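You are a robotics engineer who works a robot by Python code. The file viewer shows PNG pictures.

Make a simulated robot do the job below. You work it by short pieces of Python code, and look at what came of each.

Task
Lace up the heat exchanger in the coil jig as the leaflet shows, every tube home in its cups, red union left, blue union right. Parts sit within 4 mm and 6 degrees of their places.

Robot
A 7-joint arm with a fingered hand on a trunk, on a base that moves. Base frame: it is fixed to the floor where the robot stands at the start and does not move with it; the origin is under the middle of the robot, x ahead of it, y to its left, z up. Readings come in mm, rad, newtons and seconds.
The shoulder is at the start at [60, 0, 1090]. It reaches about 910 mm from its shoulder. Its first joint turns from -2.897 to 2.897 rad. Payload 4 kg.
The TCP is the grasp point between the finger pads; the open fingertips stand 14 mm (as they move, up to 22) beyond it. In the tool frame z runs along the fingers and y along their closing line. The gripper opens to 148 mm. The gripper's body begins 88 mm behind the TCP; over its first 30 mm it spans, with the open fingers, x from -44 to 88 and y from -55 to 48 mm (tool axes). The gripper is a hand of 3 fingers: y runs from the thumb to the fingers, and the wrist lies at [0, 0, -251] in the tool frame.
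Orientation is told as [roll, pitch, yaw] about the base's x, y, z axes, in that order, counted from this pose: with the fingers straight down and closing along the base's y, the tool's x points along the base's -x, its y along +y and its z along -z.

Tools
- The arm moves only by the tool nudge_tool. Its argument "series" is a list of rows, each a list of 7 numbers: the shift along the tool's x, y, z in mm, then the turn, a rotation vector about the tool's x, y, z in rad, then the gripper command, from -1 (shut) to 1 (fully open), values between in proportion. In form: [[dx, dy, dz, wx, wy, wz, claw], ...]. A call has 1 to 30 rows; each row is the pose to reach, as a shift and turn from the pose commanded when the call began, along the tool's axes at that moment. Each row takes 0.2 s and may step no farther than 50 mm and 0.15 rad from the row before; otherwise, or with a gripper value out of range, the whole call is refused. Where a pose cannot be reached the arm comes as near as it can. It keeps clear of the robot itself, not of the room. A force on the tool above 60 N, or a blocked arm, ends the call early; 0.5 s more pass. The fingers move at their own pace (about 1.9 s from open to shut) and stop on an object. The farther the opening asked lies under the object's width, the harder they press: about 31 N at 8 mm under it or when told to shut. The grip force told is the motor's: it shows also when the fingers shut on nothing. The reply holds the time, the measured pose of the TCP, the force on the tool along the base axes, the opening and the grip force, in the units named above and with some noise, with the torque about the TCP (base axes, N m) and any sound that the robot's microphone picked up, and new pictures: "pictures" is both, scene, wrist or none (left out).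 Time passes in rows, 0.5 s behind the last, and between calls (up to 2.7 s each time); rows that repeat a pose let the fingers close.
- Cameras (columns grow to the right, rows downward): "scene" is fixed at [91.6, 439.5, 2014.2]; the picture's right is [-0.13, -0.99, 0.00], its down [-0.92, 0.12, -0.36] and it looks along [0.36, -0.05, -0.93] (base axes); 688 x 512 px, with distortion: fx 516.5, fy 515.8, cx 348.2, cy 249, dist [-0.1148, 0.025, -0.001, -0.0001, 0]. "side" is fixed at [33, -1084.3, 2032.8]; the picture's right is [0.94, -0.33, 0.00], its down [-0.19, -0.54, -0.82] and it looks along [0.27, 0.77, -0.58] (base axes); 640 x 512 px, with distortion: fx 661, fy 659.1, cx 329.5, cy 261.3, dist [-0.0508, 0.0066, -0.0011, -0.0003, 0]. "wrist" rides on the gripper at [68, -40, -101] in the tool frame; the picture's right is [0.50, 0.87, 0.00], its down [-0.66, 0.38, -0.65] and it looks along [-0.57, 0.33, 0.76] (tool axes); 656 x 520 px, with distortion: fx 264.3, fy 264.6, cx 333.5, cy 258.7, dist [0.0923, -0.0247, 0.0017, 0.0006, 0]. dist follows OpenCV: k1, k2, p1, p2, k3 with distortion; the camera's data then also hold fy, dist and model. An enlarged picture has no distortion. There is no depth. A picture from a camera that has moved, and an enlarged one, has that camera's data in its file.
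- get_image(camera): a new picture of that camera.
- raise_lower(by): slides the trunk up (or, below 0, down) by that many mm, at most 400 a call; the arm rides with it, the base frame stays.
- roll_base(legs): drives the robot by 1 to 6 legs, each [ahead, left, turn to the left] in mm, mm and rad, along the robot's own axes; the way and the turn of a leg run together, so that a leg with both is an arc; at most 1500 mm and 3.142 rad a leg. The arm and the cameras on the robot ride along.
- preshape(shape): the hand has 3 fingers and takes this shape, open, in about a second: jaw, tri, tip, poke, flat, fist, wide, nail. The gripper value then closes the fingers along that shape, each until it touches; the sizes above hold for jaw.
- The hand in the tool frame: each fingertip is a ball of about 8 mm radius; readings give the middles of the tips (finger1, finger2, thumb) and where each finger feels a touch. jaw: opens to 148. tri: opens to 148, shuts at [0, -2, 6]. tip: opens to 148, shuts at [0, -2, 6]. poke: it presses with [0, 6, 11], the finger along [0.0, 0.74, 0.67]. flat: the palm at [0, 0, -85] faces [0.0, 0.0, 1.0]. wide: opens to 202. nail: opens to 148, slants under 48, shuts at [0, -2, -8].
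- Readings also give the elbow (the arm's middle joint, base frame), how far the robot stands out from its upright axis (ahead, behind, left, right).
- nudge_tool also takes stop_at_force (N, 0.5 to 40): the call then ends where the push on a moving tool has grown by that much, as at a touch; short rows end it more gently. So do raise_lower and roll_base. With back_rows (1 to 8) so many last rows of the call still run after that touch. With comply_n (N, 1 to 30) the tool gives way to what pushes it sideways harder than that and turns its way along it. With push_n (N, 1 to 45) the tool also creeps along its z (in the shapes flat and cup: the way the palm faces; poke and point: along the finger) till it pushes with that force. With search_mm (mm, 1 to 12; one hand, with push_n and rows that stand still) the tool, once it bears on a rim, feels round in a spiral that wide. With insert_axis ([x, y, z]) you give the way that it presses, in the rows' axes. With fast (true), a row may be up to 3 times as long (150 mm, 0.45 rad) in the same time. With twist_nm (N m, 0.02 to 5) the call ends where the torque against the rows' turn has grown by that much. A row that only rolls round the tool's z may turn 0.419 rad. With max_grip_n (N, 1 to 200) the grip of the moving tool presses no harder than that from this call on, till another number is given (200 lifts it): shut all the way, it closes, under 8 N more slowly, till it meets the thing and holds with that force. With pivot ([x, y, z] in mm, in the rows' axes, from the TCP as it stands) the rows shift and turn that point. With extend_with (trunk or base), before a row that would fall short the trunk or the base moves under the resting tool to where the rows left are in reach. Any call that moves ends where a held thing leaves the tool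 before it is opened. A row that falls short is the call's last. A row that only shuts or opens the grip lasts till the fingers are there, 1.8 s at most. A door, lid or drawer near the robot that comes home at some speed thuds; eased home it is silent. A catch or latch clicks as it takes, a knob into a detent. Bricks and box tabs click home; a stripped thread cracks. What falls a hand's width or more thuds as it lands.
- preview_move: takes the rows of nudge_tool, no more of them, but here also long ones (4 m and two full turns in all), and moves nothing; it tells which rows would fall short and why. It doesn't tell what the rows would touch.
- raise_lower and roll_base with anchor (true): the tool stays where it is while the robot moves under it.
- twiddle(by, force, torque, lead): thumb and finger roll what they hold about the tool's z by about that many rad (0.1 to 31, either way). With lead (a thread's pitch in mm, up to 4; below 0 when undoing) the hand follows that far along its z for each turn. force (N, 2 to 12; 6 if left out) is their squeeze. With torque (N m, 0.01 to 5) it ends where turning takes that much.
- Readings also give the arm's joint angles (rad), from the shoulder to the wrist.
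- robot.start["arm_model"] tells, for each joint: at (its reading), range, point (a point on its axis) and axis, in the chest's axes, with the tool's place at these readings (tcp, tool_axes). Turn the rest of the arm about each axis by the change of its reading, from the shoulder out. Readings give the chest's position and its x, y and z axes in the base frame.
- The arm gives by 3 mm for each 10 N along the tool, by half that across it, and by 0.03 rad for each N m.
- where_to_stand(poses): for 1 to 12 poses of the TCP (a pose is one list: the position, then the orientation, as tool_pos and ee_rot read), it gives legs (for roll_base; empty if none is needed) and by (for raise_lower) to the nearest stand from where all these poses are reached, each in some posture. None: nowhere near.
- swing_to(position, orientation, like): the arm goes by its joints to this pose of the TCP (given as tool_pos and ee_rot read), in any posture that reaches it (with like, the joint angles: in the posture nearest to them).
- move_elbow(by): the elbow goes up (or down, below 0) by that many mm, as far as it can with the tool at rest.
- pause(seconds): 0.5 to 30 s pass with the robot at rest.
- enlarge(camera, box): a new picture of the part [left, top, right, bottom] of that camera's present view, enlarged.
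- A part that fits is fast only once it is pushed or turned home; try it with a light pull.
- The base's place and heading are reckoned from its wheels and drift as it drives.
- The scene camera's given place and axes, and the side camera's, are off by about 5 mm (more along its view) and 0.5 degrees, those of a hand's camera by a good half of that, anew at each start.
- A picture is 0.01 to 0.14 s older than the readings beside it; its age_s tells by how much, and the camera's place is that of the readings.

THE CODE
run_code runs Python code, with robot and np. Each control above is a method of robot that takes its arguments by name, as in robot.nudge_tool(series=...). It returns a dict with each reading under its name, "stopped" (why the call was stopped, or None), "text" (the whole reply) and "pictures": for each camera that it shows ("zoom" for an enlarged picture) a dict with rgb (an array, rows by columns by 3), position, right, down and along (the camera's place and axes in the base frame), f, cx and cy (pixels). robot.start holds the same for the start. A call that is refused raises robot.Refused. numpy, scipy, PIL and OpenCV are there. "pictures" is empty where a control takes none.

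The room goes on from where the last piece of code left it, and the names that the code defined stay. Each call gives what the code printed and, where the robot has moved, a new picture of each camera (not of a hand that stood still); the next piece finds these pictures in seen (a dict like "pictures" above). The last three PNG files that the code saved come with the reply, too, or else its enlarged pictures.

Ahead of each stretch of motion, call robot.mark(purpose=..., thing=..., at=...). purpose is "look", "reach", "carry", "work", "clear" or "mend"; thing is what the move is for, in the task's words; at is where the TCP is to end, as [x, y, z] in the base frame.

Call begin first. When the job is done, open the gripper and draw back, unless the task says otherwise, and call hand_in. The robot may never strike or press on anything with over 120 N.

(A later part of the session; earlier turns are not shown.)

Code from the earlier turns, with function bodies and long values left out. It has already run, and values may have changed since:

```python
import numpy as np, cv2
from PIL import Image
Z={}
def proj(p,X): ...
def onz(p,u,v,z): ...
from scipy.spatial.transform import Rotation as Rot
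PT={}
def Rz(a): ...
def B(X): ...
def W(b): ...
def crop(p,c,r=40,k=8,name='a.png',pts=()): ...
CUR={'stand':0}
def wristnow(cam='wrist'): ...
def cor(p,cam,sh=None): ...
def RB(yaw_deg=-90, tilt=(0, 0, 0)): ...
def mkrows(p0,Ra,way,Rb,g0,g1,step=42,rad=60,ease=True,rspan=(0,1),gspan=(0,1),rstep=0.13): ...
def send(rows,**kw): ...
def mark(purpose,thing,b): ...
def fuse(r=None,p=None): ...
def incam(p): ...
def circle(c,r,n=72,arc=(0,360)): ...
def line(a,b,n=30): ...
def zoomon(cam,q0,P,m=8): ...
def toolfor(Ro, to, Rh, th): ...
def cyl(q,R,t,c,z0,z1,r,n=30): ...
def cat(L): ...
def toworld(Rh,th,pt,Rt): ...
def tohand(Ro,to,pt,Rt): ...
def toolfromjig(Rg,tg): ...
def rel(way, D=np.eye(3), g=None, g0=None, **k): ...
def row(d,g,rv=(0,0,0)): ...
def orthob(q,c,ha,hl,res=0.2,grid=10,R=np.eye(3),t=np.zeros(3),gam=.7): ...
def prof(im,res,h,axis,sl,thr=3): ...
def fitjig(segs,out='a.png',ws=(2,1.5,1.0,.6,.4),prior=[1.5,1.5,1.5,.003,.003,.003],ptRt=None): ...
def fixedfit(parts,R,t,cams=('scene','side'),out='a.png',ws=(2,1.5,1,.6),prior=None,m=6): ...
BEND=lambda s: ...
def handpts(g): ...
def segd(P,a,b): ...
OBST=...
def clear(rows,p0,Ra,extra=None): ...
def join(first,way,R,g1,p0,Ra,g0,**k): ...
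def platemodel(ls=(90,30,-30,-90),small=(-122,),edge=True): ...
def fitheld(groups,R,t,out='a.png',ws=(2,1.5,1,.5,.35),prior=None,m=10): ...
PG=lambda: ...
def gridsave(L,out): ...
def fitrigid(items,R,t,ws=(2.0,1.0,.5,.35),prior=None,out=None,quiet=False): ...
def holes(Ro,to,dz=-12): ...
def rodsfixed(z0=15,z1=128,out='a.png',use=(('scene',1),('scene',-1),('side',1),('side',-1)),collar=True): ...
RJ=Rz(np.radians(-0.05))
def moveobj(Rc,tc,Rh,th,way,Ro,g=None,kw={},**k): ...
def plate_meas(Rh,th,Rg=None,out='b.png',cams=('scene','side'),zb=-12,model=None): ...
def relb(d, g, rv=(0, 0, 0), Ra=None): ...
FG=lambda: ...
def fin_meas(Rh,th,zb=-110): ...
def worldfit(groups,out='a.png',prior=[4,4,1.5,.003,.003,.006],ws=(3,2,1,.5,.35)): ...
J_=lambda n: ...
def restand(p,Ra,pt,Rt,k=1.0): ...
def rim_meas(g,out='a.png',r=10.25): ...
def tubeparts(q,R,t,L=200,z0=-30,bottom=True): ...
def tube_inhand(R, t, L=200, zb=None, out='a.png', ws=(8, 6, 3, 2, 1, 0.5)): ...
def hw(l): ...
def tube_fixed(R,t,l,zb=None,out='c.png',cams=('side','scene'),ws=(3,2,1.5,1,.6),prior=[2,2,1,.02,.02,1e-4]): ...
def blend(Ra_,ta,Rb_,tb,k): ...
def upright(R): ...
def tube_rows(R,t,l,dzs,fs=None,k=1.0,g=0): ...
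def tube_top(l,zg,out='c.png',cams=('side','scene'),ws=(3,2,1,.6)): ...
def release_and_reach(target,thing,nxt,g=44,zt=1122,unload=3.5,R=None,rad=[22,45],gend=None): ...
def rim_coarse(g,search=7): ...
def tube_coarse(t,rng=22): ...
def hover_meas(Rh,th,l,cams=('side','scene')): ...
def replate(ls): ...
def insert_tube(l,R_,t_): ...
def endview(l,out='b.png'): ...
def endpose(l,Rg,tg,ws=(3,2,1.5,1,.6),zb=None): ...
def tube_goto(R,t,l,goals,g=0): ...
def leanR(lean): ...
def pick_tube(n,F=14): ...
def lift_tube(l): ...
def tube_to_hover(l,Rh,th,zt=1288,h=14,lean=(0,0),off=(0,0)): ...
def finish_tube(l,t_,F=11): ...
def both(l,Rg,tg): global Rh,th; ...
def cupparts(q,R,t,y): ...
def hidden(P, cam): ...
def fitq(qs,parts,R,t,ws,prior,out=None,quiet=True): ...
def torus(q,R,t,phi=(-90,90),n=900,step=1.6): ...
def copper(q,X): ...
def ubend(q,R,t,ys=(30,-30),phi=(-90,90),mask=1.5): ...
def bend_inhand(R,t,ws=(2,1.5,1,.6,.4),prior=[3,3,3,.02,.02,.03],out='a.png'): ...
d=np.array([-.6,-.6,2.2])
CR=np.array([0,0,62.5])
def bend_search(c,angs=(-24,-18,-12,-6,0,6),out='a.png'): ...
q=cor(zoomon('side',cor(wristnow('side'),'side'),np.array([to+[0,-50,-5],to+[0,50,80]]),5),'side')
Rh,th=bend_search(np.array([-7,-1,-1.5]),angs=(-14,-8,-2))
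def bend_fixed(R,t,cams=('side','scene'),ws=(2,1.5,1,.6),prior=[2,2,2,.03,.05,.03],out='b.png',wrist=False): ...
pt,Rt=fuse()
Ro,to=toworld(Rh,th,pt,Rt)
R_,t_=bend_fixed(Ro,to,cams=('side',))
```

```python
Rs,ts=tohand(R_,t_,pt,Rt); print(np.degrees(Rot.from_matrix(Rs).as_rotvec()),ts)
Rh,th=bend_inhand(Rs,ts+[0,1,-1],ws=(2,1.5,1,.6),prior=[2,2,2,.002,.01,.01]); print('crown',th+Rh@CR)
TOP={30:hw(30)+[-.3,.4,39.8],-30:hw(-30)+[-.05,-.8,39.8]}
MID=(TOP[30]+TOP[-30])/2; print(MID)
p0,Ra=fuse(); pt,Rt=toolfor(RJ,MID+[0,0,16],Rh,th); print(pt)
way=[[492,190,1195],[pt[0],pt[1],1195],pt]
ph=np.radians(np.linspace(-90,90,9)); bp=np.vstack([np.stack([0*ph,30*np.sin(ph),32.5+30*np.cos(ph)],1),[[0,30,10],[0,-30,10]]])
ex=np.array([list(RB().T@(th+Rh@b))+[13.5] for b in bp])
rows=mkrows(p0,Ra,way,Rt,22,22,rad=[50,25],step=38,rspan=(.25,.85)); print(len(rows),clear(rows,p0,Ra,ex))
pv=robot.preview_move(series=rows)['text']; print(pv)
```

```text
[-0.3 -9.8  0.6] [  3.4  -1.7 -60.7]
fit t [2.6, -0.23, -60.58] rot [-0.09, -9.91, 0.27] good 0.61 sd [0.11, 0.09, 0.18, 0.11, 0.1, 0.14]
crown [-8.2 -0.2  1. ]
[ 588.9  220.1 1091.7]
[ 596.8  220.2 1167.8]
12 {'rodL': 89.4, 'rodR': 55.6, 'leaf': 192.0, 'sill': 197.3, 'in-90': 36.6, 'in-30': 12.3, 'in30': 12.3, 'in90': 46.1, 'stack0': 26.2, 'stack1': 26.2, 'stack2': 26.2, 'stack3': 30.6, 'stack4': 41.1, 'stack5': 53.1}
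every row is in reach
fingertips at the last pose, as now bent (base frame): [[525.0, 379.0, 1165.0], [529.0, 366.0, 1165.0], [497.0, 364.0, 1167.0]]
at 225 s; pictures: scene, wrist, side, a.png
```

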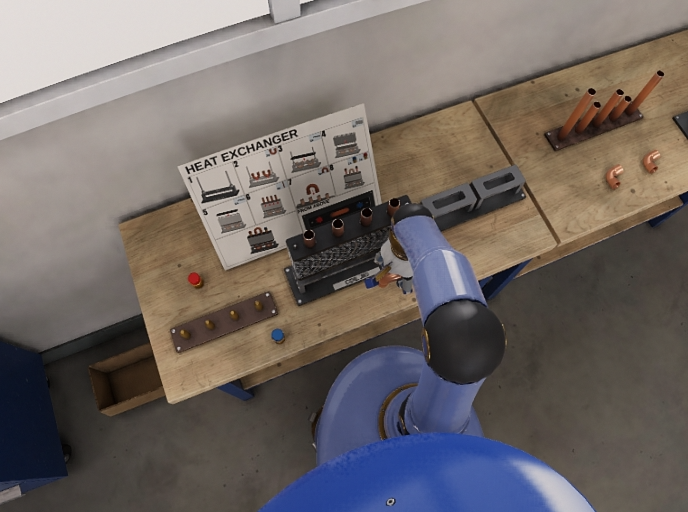

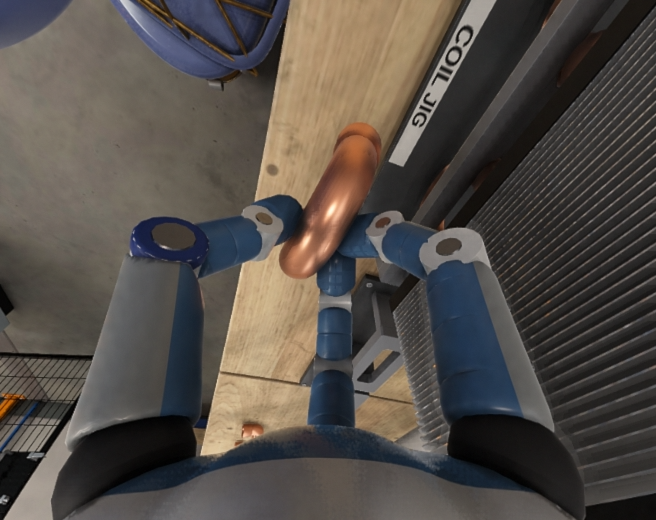

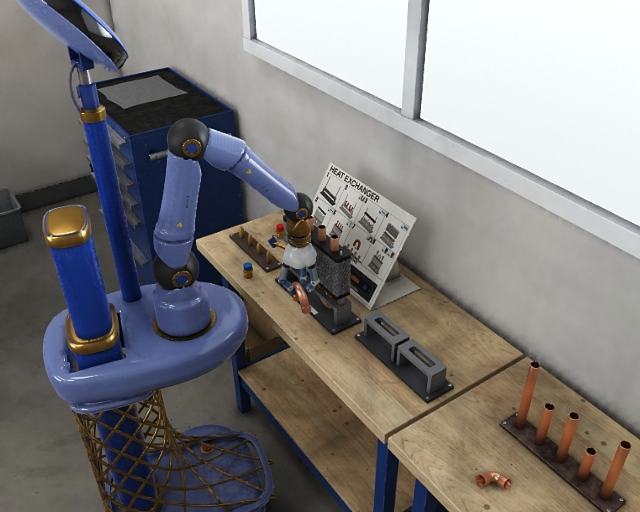

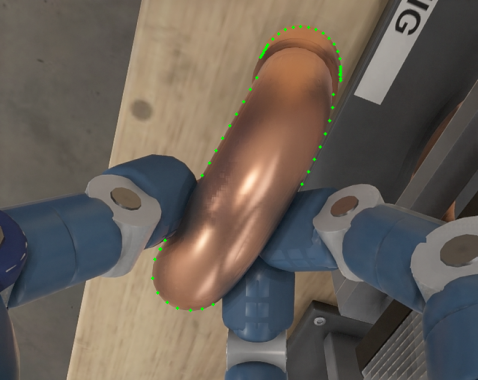

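```python
send(rows)
def bend_report(R,t):
    print('origin-MID',np.round(t-MID,2).tolist(),'rot',np.round(np.degrees(Rot.from_matrix(R@RJ.T).as_rotvec()),2).tolist(),'cupL',np.round(t+R@[0,30,0]-TOP[30],2).tolist(),'cupR',np.round(t+R@[0,-30,0]-TOP[-30],2).tolist())
Rh,th=bend_inhand(Rh,th,ws=(2,1.5,1,.6),prior=[2,2,2,.003,.03,.02]); print('crown',th+Rh@CR)
pt,Rt=fuse(); Ro,to=toworld(Rh,th,pt,Rt); bend_report(Ro,to)
R_,t_=bend_fixed(Ro,to); bend_report(R_,t_)
```

```text
t 227.4 stop None | bench [ 596.   223.1 1168.1] rot [-0.36, 10.03, -0.48] | F [-0.4  0.1 -1.4] M [-0.04, 0.02, 0.03] gap 27.6 grip 13.1 tips [[5.7, 8.1, 0.7], [-7.1, 8.3, 1.6], [-0.3, -22.6, 5.6]]
    ['touch: [[4.8, 3.9, 0.8], [-6.8, 4.1, -0.1], [0.2, -16.9, 3.1]]', "joints allow a turn about the tool's z of: [3.142, -2.967]"]
fit t [1.62, 0.39, -59.44] rot [0.22, -9.44, 0.03] good 0.62 sd [0.11, 0.09, 0.21, 0.17, 0.1, 0.16]
crown [-8.6  0.2  2.2]
origin-MID [-1.23, 2.73, 17.22] rot [-0.12, 0.46, -0.42] cupL [-0.88, 2.13, 17.17] cupR [-1.57, 3.33, 17.28]
fit t [588.89, 221.62, 1107.3] rot [0.17, 0.44, 0.25] good 0.5 sd [0.08, 0.08, 0.13, 0.18, 0.13, 0.1]
origin-MID [-0.01, 1.52, 15.61] rot [0.17, 0.44, 0.3] cupL [-0.04, 0.92, 15.72] cupR [0.01, 2.12, 15.51]
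at 227 s; pictures: scene, wrist, side, a.png, b.png
```

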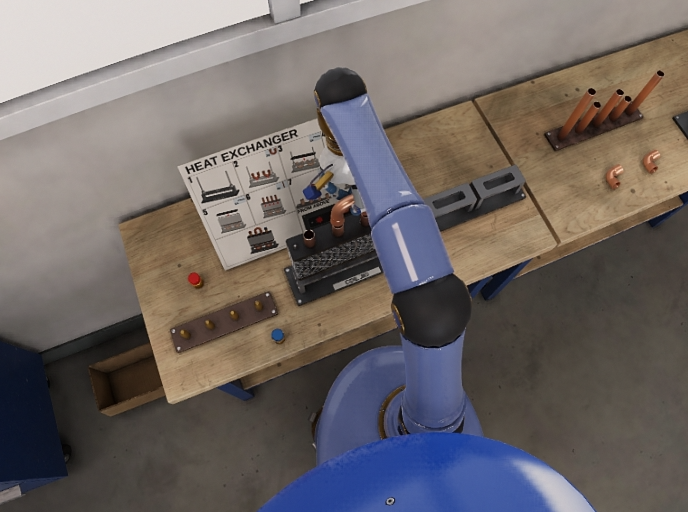

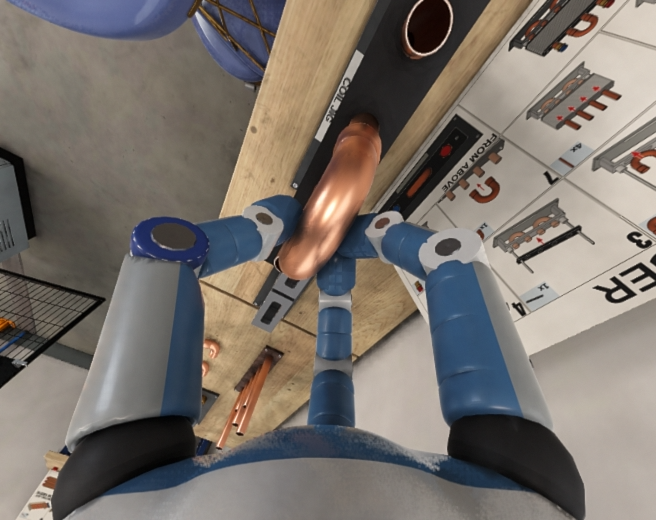

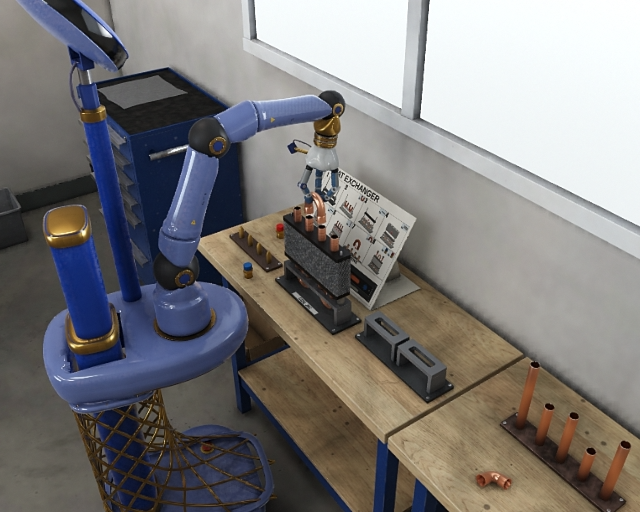

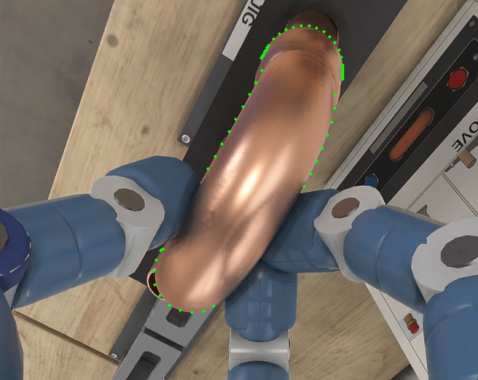

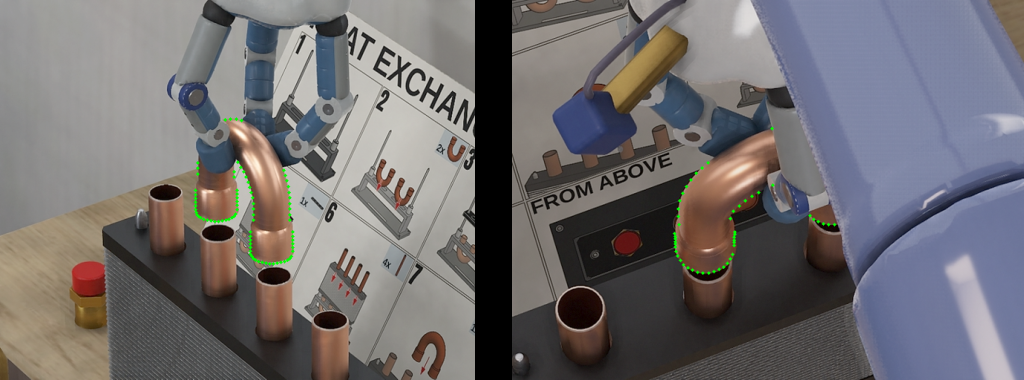

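```python
def bend_rows(R,t,goals,g=22):
    pt,Ra=fuse(); rows=[]
    for off,rv in goals:
        D=Rot.from_rotvec(rv).as_matrix()@RJ@R.T
        rows.append(relb(MID+off+D@(pt-t)-pt,g,Rot.from_matrix(D).as_rotvec(),Ra))
    return rows
rv0=Rot.from_matrix(R_@RJ.T).as_rotvec()*[1,.5,1]
send(bend_rows(R_,t_,[([0,.6,11],rv0),([0,-.1,6],rv0),([0,-.2,3],rv0),([0,-.2,2],rv0)]),stop_at_force=3)
R_,t_=bend_fixed(RJ,MID+[0,0,2],ws=(1.5,1,.6),prior=[1,1,1,.01,.02,.01]); bend_report(R_,t_)
def cupview(ls=(30,-30),out='c.png',dz=0):
    ims=[]
    for cam in ('side','scene'):
        for l in ls:
            X=hw(l)+[0,0,39.8+dz]
            q0=cor(wristnow(cam),cam); z=zoomon(cam,q0,circle(X,16)[0],2); q=cor(z,cam); c=proj(q,W(X)); sc=q['f']/np.linalg.norm(W(X)-q['position'])
            ims.append(cv2.resize((255*(crop(z,c,int(26*sc),3,None)/255.)**.75).astype(np.uint8),(330,330),interpolation=cv2.INTER_CUBIC))
    Image.fromarray(np.hstack(ims)).save(out)
cupview()
```

```text
t 228.7 stop None | bench [ 596.4  220.7 1154.3] rot [-0.31, 9.91, -0.42] | F [ 0.2 -0.9 -1.3] M [0.02, -0.01, 0.03] gap 27.6 grip 13.0 tips [[5.7, 8.1, 0.7], [-7.1, 8.3, 1.6], [-0.3, -22.6, 5.6]]
    ['touch: [[5.0, 3.8, 0.5], [-5.4, 4.4, -0.2], [-0.3, -16.6, 2.7]]', "joints allow a turn about the tool's z of: [3.142, -2.967]"]
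fit t [589.21, 218.86, 1092.52] rot [-0.35, 0.7, 0.3] good 0.5 sd [0.08, 0.07, 0.13, 0.16, 0.12, 0.11]
origin-MID [0.3, -1.24, 0.83] rot [-0.35, 0.7, 0.35] cupL [0.25, -1.84, 0.66] cupR [0.36, -0.64, 1.0]
at 229 s; pictures: scene, wrist, side, b.png, c.png
```

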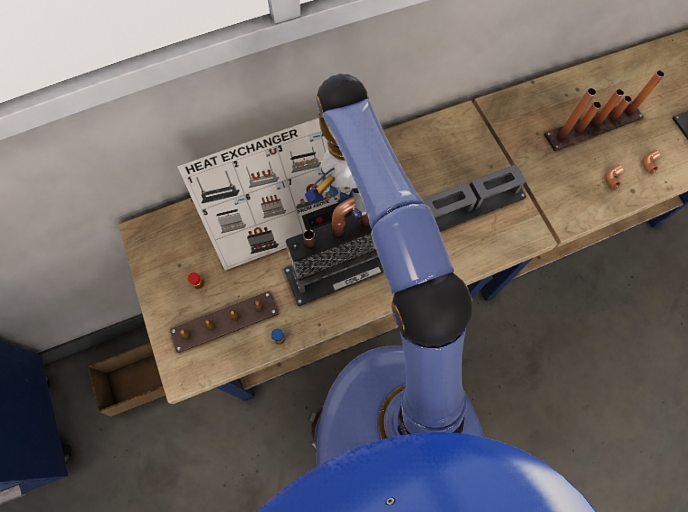

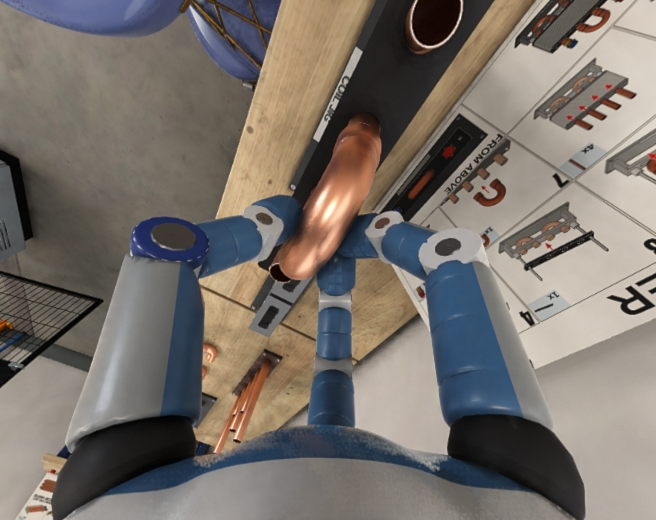

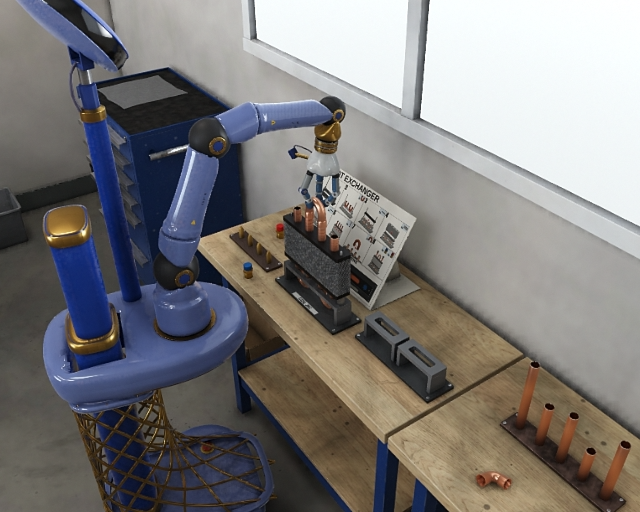

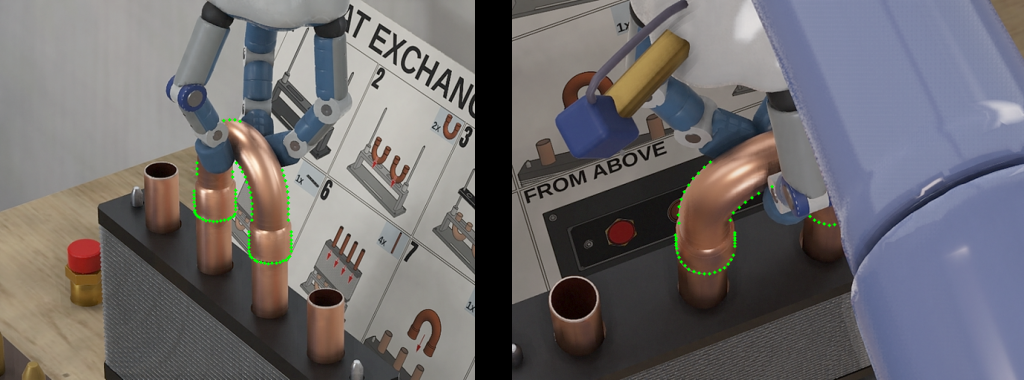

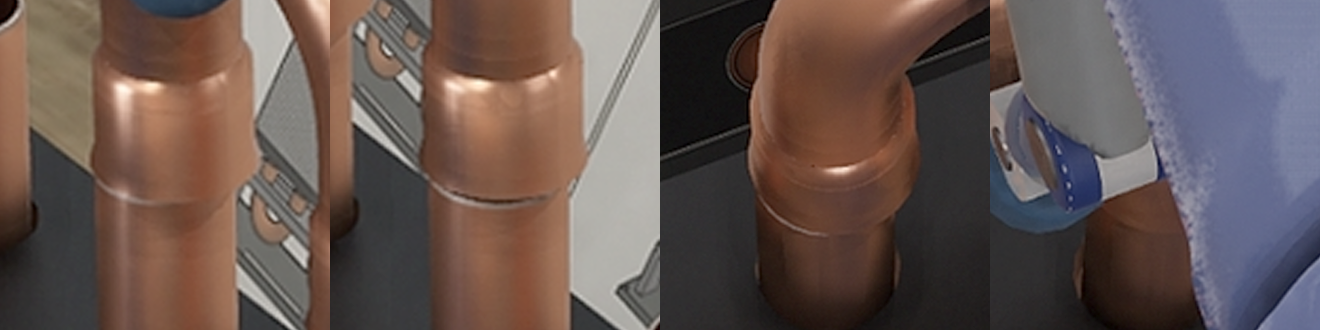

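```python
p0,Ra=fuse(); d=np.array([-.25,1.0,0])
rows=[relb(d*f+[0,0,-z],22,Ra=Ra) for f,z in ((.8,0),(1,.8),(1,2.2),(1,4),(1,6.5),(1,9.5),(1,13),(1,16))]
r=send(rows,stop_at_force=3.5)
dz=fuse()[0][2]-p0[2]; print(dz)
R_,t_=bend_fixed(RJ,MID+[0,0,.8+dz],ws=(3,2,1.5,1,.6),prior=[1,1,2,.02,.03,.01]); bend_report(R_,t_); cupview(dz=-5)
```

```text
t 231.0 stop None | bench [ 596.1  221.  1137.4] rot [-0.31, 9.91, -0.42] | F [ 0.5 -0.  -1.1] M [0.03, 0.02, 0.02] gap 27.6 grip 13.1 tips [[5.7, 8.1, 0.7], [-7.1, 8.3, 1.6], [-0.3, -22.6, 5.6]]
    ['touch: [[4.4, 3.5, 0.4], [-6.5, 3.5, 0.3], [-0.5, -16.9, 3.0]]', "joints allow a turn about the tool's z of: [3.142, -2.967]"]
-15.538048742138926
fit t [588.68, 220.58, 1077.76] rot [0.18, 0.02, 0.22] good 0.44 sd [0.08, 0.08, 0.15, 0.18, 0.12, 0.11]
origin-MID [-0.23, 0.49, -13.93] rot [0.18, 0.02, 0.27] cupL [-0.24, -0.12, -13.82] cupR [-0.22, 1.09, -14.04]
at 231 s; pictures: scene, wrist, side, b.png, c.png
```

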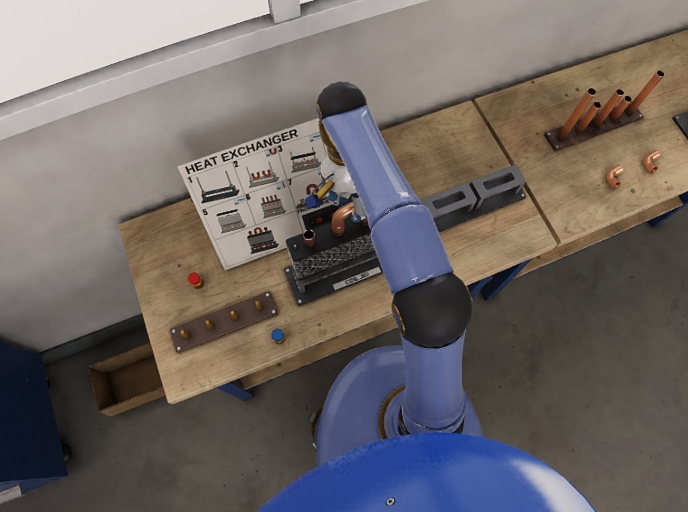

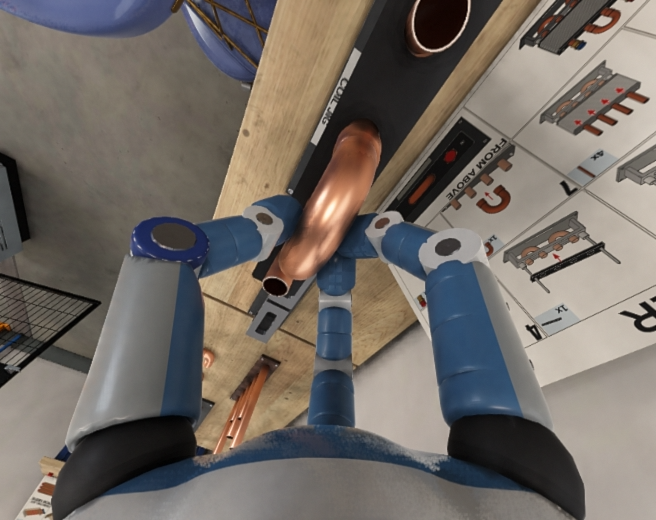

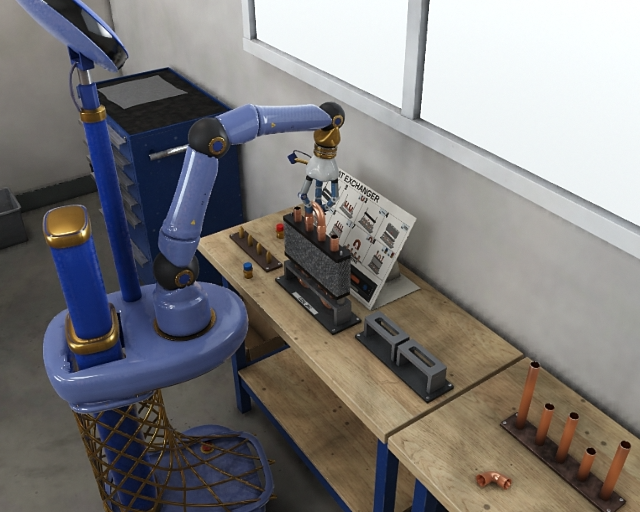

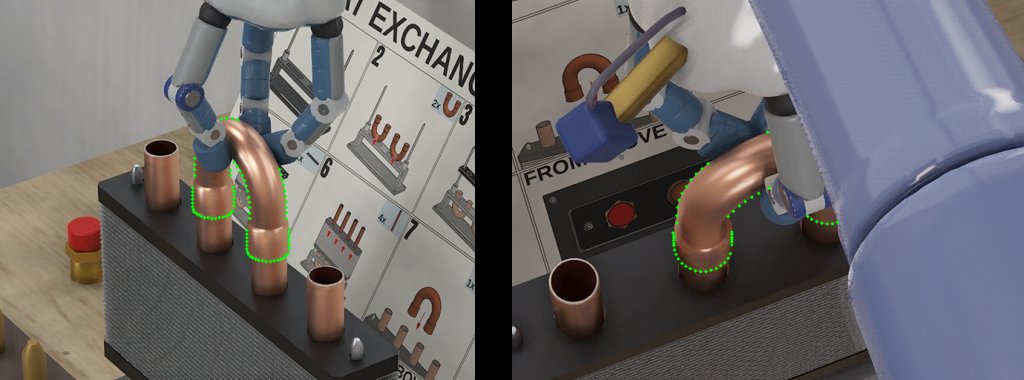

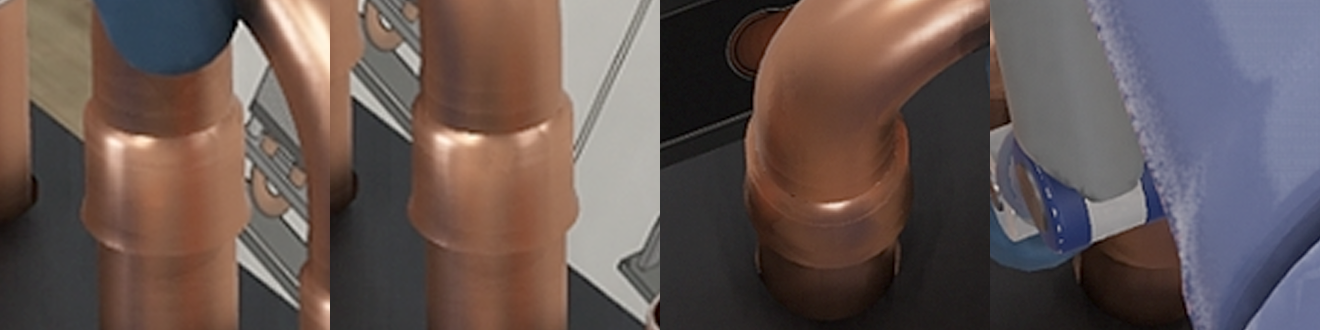

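```python
p0,Ra=fuse()
r=send([relb([0,-.1,-z],22,Ra=Ra) for z in (2,4,5.5,7,8.5)],stop_at_force=6)
dz=fuse()[0][2]-p0[2]; print(dz)
R_,t_=bend_fixed(RJ,MID+[0,0,-18],ws=(2,1.5,1,.6),prior=[1,1,2,.02,.03,.01]); bend_report(R_,t_); cupview(dz=-8)
Rh,th=bend_inhand(Rh,th,ws=(2,1.5,1,.6),prior=[2,2,2,.003,.03,.02]); print('crown',th+Rh@CR)
```

```text
t 232.3 stop None | bench [ 596.   220.8 1131.6] rot [-0.31, 9.91, -0.42] | F [-0.4  0.3  2. ] M [-0.04, 0.02, 0.01] gap 27.4 grip 13.0 tips [[5.3, 7.8, 0.6], [-7.0, 8.3, 1.4], [-0.3, -20.8, 4.4]]
    ['touch: [[4.4, 4.6, 0.2], [-5.5, 3.6, 0.1], [-0.2, -16.8, 2.7]]', "joints allow a turn about the tool's z of: [3.142, -3.142]"]
-6.266985714868724
fit t [588.84, 220.11, 1072.86] rot [0.37, 0.47, 0.07] good 0.49 sd [0.08, 0.09, 0.13, 0.18, 0.12, 0.1]
origin-MID [-0.07, 0.01, -18.83] rot [0.38, 0.47, 0.12] cupL [-0.0, -0.59, -18.62] cupR [-0.14, 0.61, -19.05]
fit t [1.6, 0.95, -57.84] rot [0.68, -9.45, 0.52] good 0.6 sd [0.1, 0.09, 0.2, 0.17, 0.1, 0.14]
crown [-8.6  0.2  3.8]
at 232 s; pictures: scene, wrist, side, b.png, c.png, a.png
```

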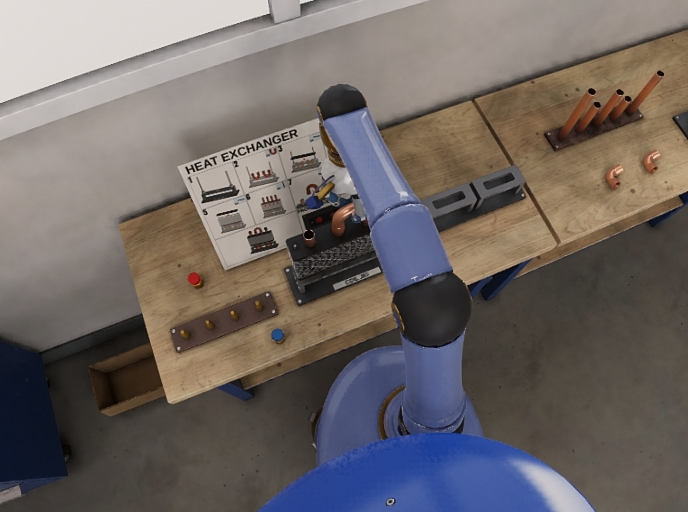

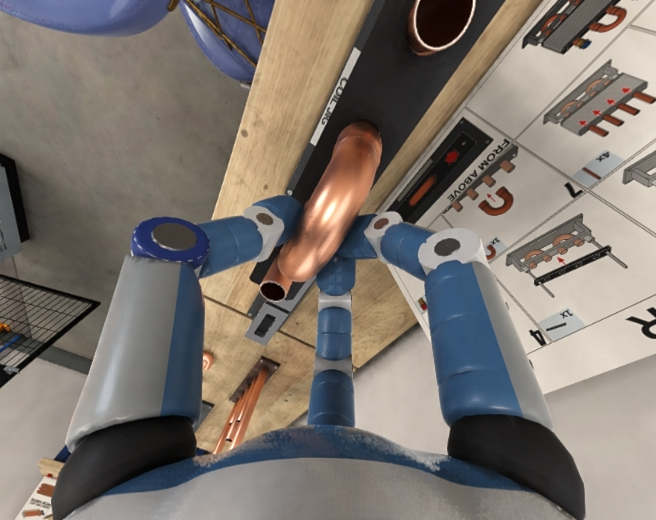

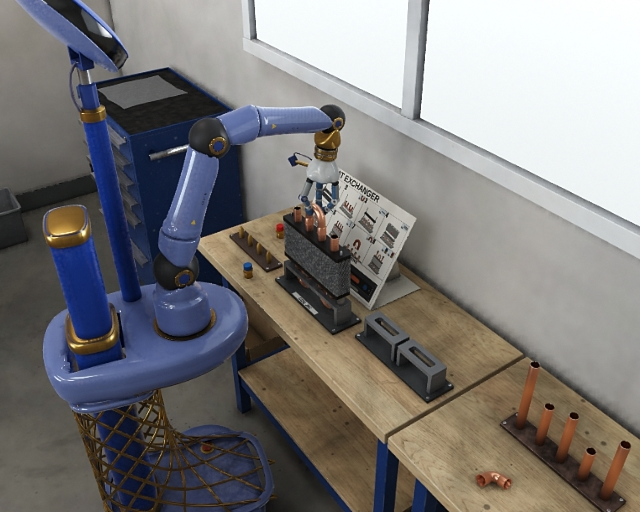

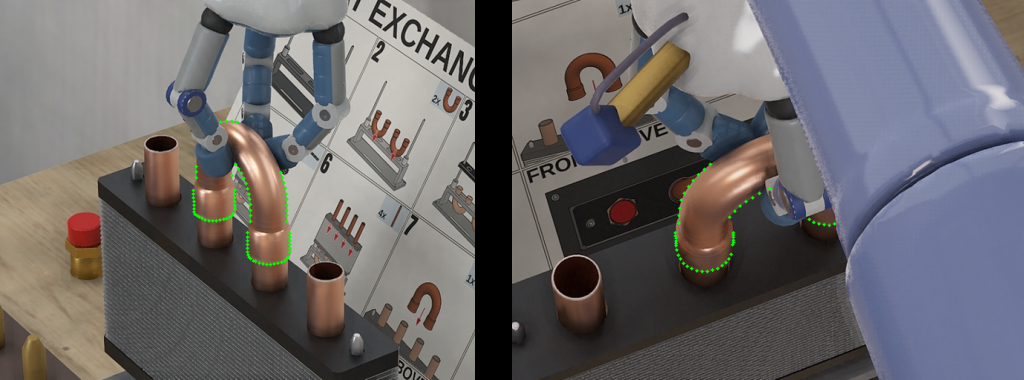

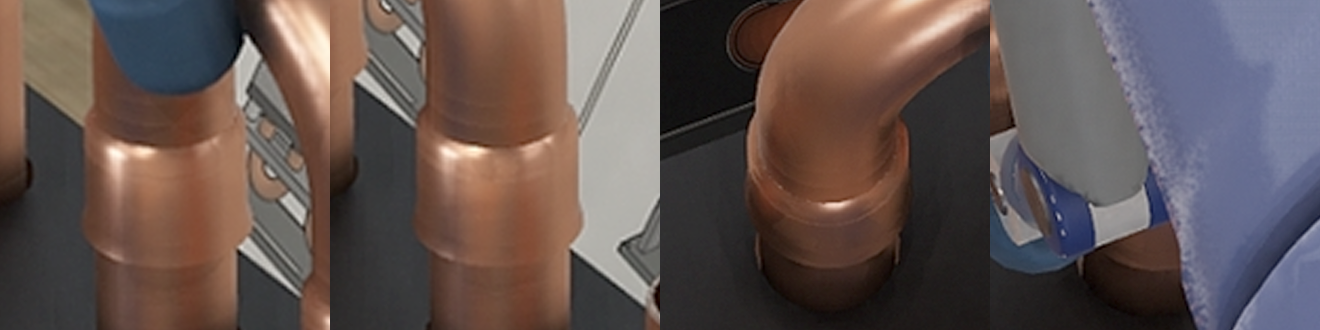

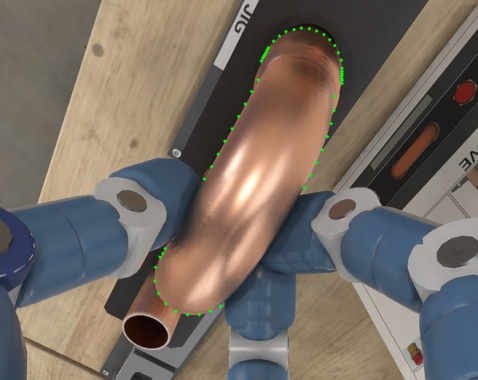

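```python
UQ={}
ims=[]
for n in ('red','blue'):
    c=B(PT[n]); print(n,c)
    for cam in ('side','scene'):
        P=np.array([[a,l,z] for a in (-20,20) for l in (-20,20) for z in (-46,2)],float)+c
        z=zoomon(cam,cor(wristnow(cam),cam),P,0); q=cor(z,cam); UQ[n,cam]=q
        uv=proj(q,W(c-[0,0,22])); sc=q['f']/np.linalg.norm(W(c)-q['position'])
        ims.append(cv2.resize((255*(crop(z,uv,int(36*sc),3,None)/255.)**.75).astype(np.uint8),(480,480),interpolation=cv2.INTER_CUBIC))
Image.fromarray(np.vstack([np.hstack(ims[:2]),np.hstack(ims[2:])])).save('a.png')
```

```text
red [683.8 579.3 862.3]
blue [483.7 442.1 862.3]
at 232 s; pictures: a.png
```

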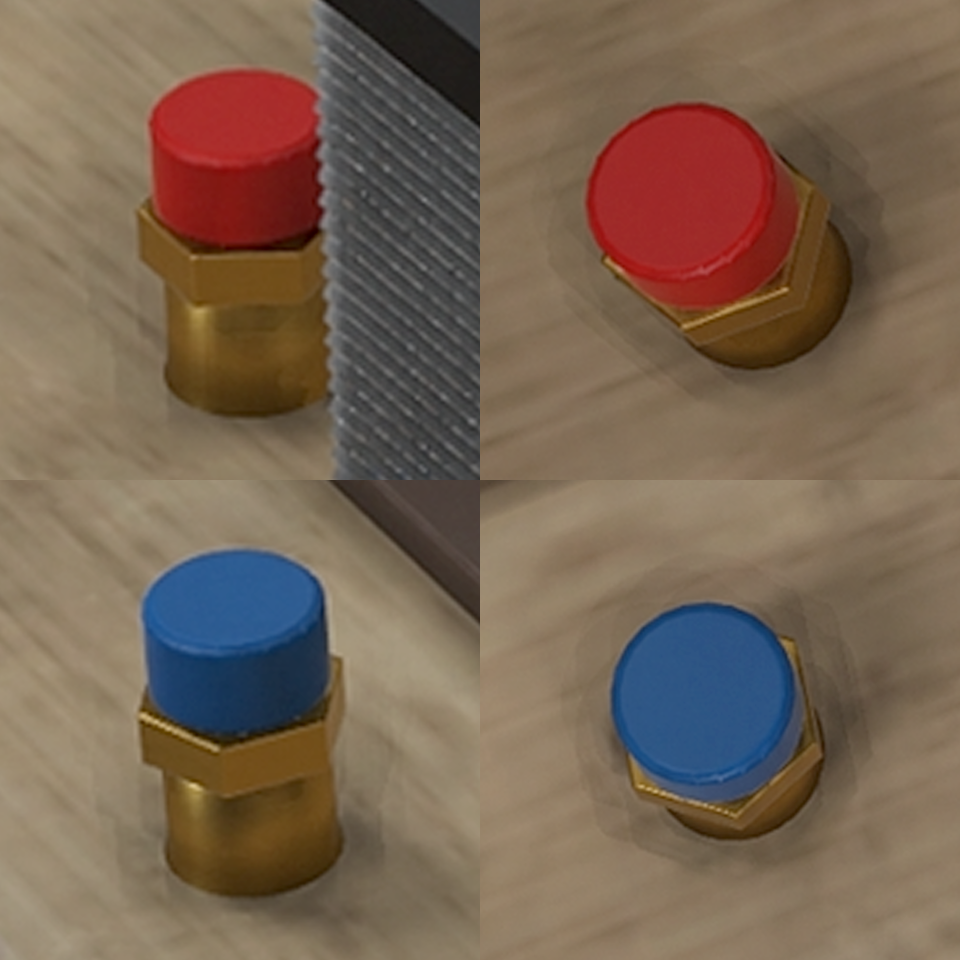

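```python
UN=dict(H=45,rc=13.7,zc=30.5,rs=13.2,rh=17,zh=(21.5,29.5))
def uparts(q,R,t,hexa=True,sock=True,arc=75):
    cam=R.T@(B(q['position'])-t); a0=np.degrees(np.arctan2(cam[1],cam[0])); H=UN['H']
    L=[circle([0,0,H-.5],UN['rc']-.3,40,(a0+180-85,a0+180+85))]+cyl(q,R,t,[0,0],UN['zc']+3,H-2,UN['rc'],12)+[circle([0,0,UN['zc']],UN['rc'],24,(a0-60,a0+60))]
    if sock: L+=[circle([0,0,.2],UN['rs'],30,(a0-arc,a0+arc))]
    if hexa:
        for k in range(6):
            if np.cos(np.radians(60*k+30-a0))>.45:
                c=[UN['rh']*np.array([np.cos(np.radians(60*j)),np.sin(np.radians(60*j)),0]) for j in (k,k+1)]; c=[c[0]*.9+c[1]*.1,c[0]*.1+c[1]*.9]
                L.append(line(c[0]+[0,0,UN['zh'][0]],c[1]+[0,0,UN['zh'][0]],12)); L.append(line(c[0]+[0,0,UN['zh'][1]-.4],c[1]+[0,0,UN['zh'][1]-.4],12)+('ridge',))
    return L
n='blue'; qs=[UQ[n,'side'],UQ[n,'scene']]; t0=B(PT[n])-[0,0,44.8]
for H in (44,45,46):
  for rc in (13.5,14):
    UN.update(H=H,rc=rc,zc=H-14.5); print(H,rc,end=' ')
    R_,t_=fitq(qs,lambda q,R,t:uparts(q,R,t,hexa=False),np.eye(3),t0,(2,1.5,1,.6),[2,2,2,.002,.002,1e-4],quiet=False)
UN.update(H=45,rc=13.7,zc=30.5)
for y in (0,15,30,45):
    R2,t2=fitq(qs,uparts,Rz(np.radians(y)),t_,(2,1.5,1,.6),[2,2,2,.002,.002,.2],quiet=False,out='a%d.png'%(y//15) if y<45 else None)
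```

```text
44 13.5 fit t [483.76, 442.46, 817.1] rot [0.13, 0.4, -0.0] good 0.55 sd [0.08, 0.09, 0.14, 0.1, 0.1, 0.01]
44 14 fit t [483.71, 442.85, 816.97] rot [-0.08, 0.08, -0.0] good 0.29 sd [0.1, 0.1, 0.15, 0.11, 0.1, 0.01]
45 13.5 fit t [483.7, 442.43, 817.1] rot [0.19, 0.23, -0.0] good 0.67 sd [0.08, 0.09, 0.13, 0.1, 0.1, 0.01]
45 14 fit t [483.71, 442.93, 816.69] rot [0.05, -0.15, 0.0] good 0.33 sd [0.1, 0.1, 0.15, 0.11, 0.1, 0.01]
46 13.5 fit t [483.84, 442.45, 816.07] rot [0.22, 0.05, -0.0] good 0.61 sd [0.08, 0.09, 0.15, 0.1, 0.1, 0.01]
46 14 fit t [483.98, 442.98, 815.28] rot [0.03, -0.2, 0.0] good 0.28 sd [0.11, 0.1, 0.19, 0.11, 0.1, 0.01]
fit t [483.6, 442.39, 817.13] rot [0.1, 0.34, -16.68] good 0.39 sd [0.07, 0.09, 0.11, 0.1, 0.1, 0.93]
fit t [483.61, 442.51, 817.12] rot [0.07, 0.29, -0.56] good 0.44 sd [0.07, 0.08, 0.11, 0.1, 0.1, 0.73]
fit t [483.89, 442.69, 816.86] rot [0.21, 0.27, 51.17] good 0.38 sd [0.08, 0.09, 0.11, 0.1, 0.1, 0.92]
fit t [483.81, 442.69, 816.91] rot [0.23, 0.25, 53.09] good 0.39 sd [0.08, 0.09, 0.11, 0.1, 0.1, 0.88]
at 232 s; pictures: a0.png, a1.png, a2.png
```

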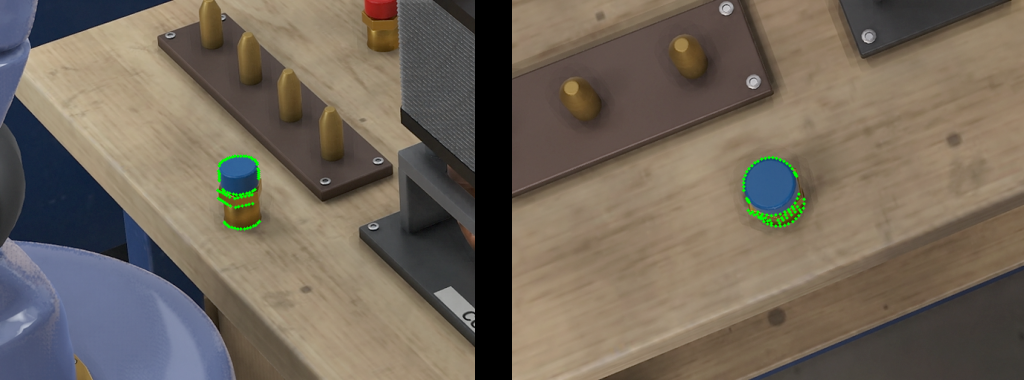

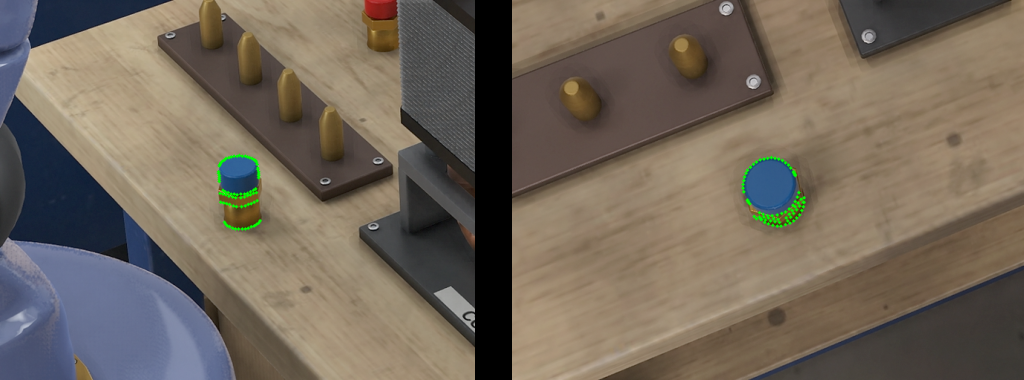

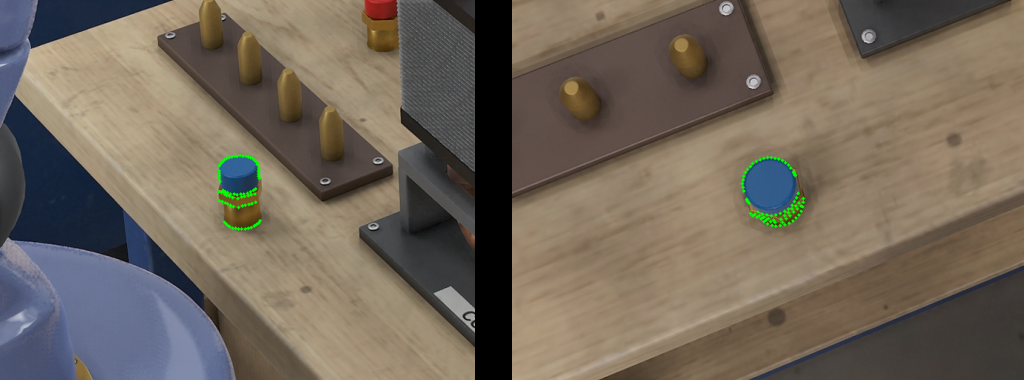

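```python
UN.update(H=45,rc=13.5,zc=30.5)
UP={}
UP['blue']=fitq([UQ['blue','side'],UQ['blue','scene']],lambda q,R,t:uparts(q,R,t,hexa=False),np.eye(3),B(PT['blue'])-[0,0,45],(2,1,.6),[2,2,2,.001,.001,1e-4],quiet=False)[1]
UP['red']=fitq([UQ['red','side'],UQ['red','scene']],lambda q,R,t:uparts(q,R,t,hexa=False),np.eye(3),B(PT['red'])-[0,0,45],(1.5,1,.6),[2,2,.4,.001,.001,1e-4],quiet=False,out='b.png')[1]
HY={}
for n,pts in (('blue',[(160,305),(260,335),(340,268),(315,160)]),('red',[(124,262),(207,328),(307,290),(335,187)])):
    q=UQ[n,'scene']; c=B(PT[n]); uv=proj(q,W(c-[0,0,22])); sc=q['f']/np.linalg.norm(W(c)-q['position']); P=[]
    for p in pts:
        u=uv+(np.array(p)-240)/240*int(36*sc); P.append(B(onz(q,u[0],u[1],817.1+30))-UP[n])
    P=np.array(P); an=np.degrees(np.arctan2(P[:,1],P[:,0])); print(n,np.round(np.hypot(P[:,0],P[:,1]),1),np.round(an%60,1)); HY[n]=np.degrees(np.angle(np.exp(6j*np.radians(an)).sum()))/6
print(HY)
Image.fromarray(Z['l2']['rgb']).save('c.png')
z=robot.enlarge(camera='scene',box=[296,185,400,262])['pictures']['zoom']; Image.fromarray(z['rgb']).save('a.png')
```

```text
fit t [483.8, 442.34, 817.12] rot [0.05, 0.06, -0.0] good 0.66 sd [0.07, 0.07, 0.13, 0.06, 0.06, 0.01]
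fit t [684.47, 579.46, 817.16] rot [0.02, 0.02, -0.0] good 0.58 sd [0.09, 0.09, 0.14, 0.06, 0.06, 0.01]
blue [15.1 16.1 16.9 15.7] [54.4 54.3 48.5 49.9]
red [15.1 16.  16.4 16.2] [31.  34.3 29.  26.8]
{'blue': np.float64(-8.212442693277376), 'red': np.float64(-29.752128104271886)}
at 232 s; pictures: b.png, c.png, a.png
```

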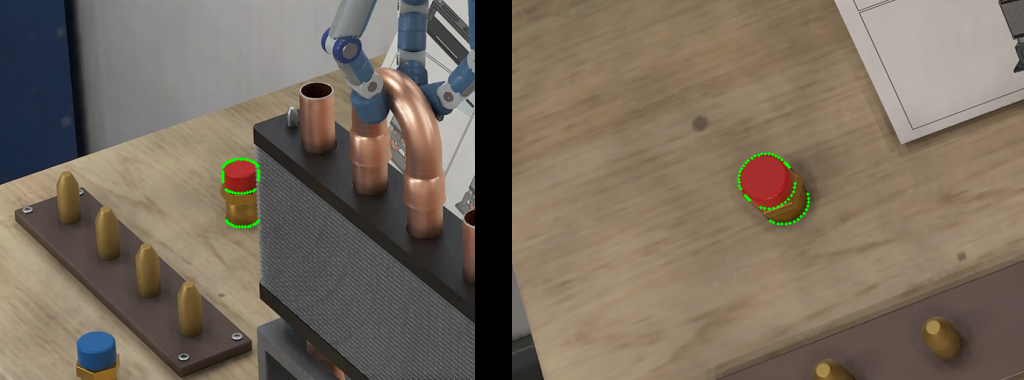

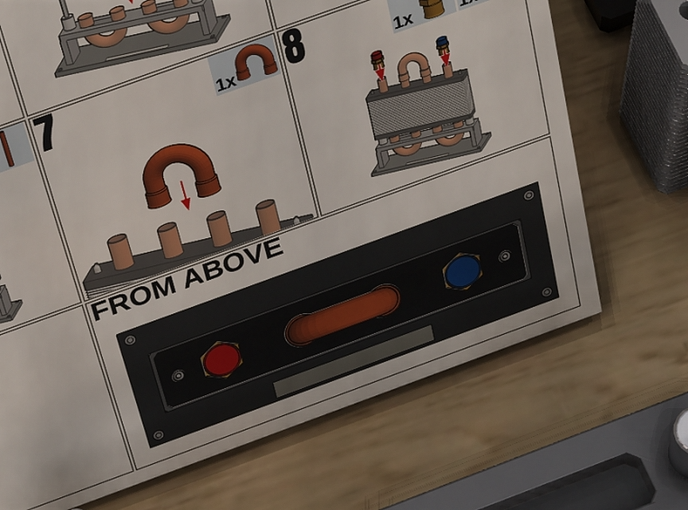

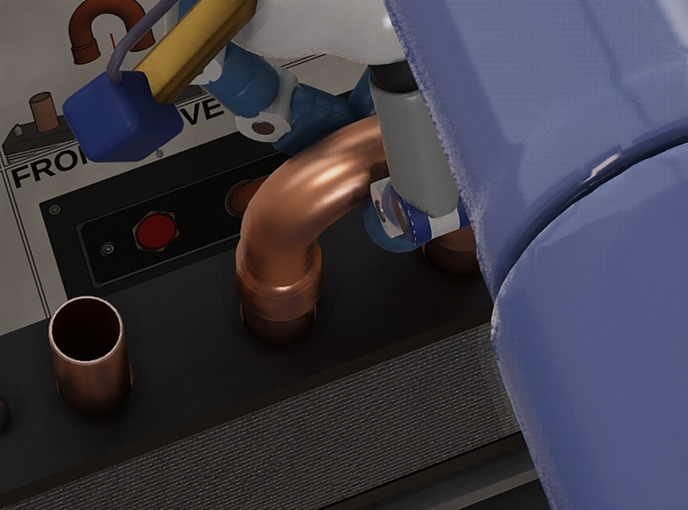

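```python
ph=np.radians(np.linspace(-90,90,7)); bp=np.vstack([[[0,-30,8]],np.stack([0*ph,30*np.sin(ph),32.5+30*np.cos(ph)],1),[[0,30,8]]])+MID+[0,0,-18]
for i in range(len(bp)-1): OBST['leafB%d'%i]=None; OBST.pop('leafB%d'%i); OBST['ub%d'%i]=(bp[i],bp[i+1],12)
OBST.pop('in30'); OBST.pop('in-30')
def clear2(rows,p0,Ra,extra=None):
    c=clear(rows,p0,Ra,extra); o={}
    for k,v in c.items():
        kk=k.rstrip('0123456789') if k[:2] in('ub','st') else k; o[kk]=min(o.get(kk,1e9),v)
    return o
GU=np.array([0,0.3,-5.5-38.5])     # union origin in the hand
DR=40
pr,Rr=toolfor(Rz(np.radians(DR)),UP['red']+[0,0,.4],np.eye(3),GU); print(pr)
p0,Ra=fuse(); g=CUR['g']; CUR['g']=50
way=[p0+[4,0,58],[640,470,1150],[pr[0]-6,pr[1]+3,1000],pr+[0,0,34]]
rows=mkrows(p0,Ra,way,Rr,50,50,rad=[25,90,50],rspan=(.1,.8)); print(len(rows),clear2(rows,p0,Ra))
print(clear2([relb([0,0,0],50,Ra=Rr),relb([0,0,30],50,Ra=Rr)],pr,Rr))
for dl in (0,10,20):
    pp,Rp=toolfor(Rz(np.radians(dl)),hw(90)+[0,0,21.8],np.eye(3),GU); print(dl,clear2([relb([0,0,0],48,Ra=Rp),relb([0,0,30],48,Ra=Rp)],pp,Rp))
CUR['g']=g
print(robot.preview_move(series=rows+[list(np.array(rows[-1])+np.r_[Ra.T@[0,0,-34],0,0,0,0])])['text'])
```

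```text
[684.7 579.2 861.6]
17 {'rodL': 88.2, 'rodR': 102.2, 'leaf': 36.8, 'sill': 149.4, 'in-90': 59.6, 'in90': 58.7, 'stack': 72.9, 'ub': 1.1}
{'rodL': 187.1, 'rodR': 427.8, 'leaf': 36.3, 'sill': 187.9, 'in-90': 396.8, 'in90': 223.1, 'stack': 183.4, 'ub': 282.4}
0 {'rodL': 37.1, 'rodR': 169.3, 'leaf': 201.0, 'sill': 229.0, 'in-90': 126.1, 'in90': 22.7, 'stack': 49.6, 'ub': 9.6}
10 {'rodL': 35.6, 'rodR': 174.9, 'leaf': 195.6, 'sill': 228.9, 'in-90': 132.0, 'in90': 22.7, 'stack': 49.5, 'ub': 17.0}
20 {'rodL': 34.6, 'rodR': 180.8, 'leaf': 191.1, 'sill': 228.9, 'in-90': 138.3, 'in90': 22.7, 'stack': 49.2, 'ub': 24.4}
every row is in reach
fingertips at the last pose, as now bent (base frame): [[510.0, 749.0, 861.0], [521.0, 742.0, 860.0], [499.0, 722.0, 856.0]]
at 232 s; pictures: scene, wrist, side
```

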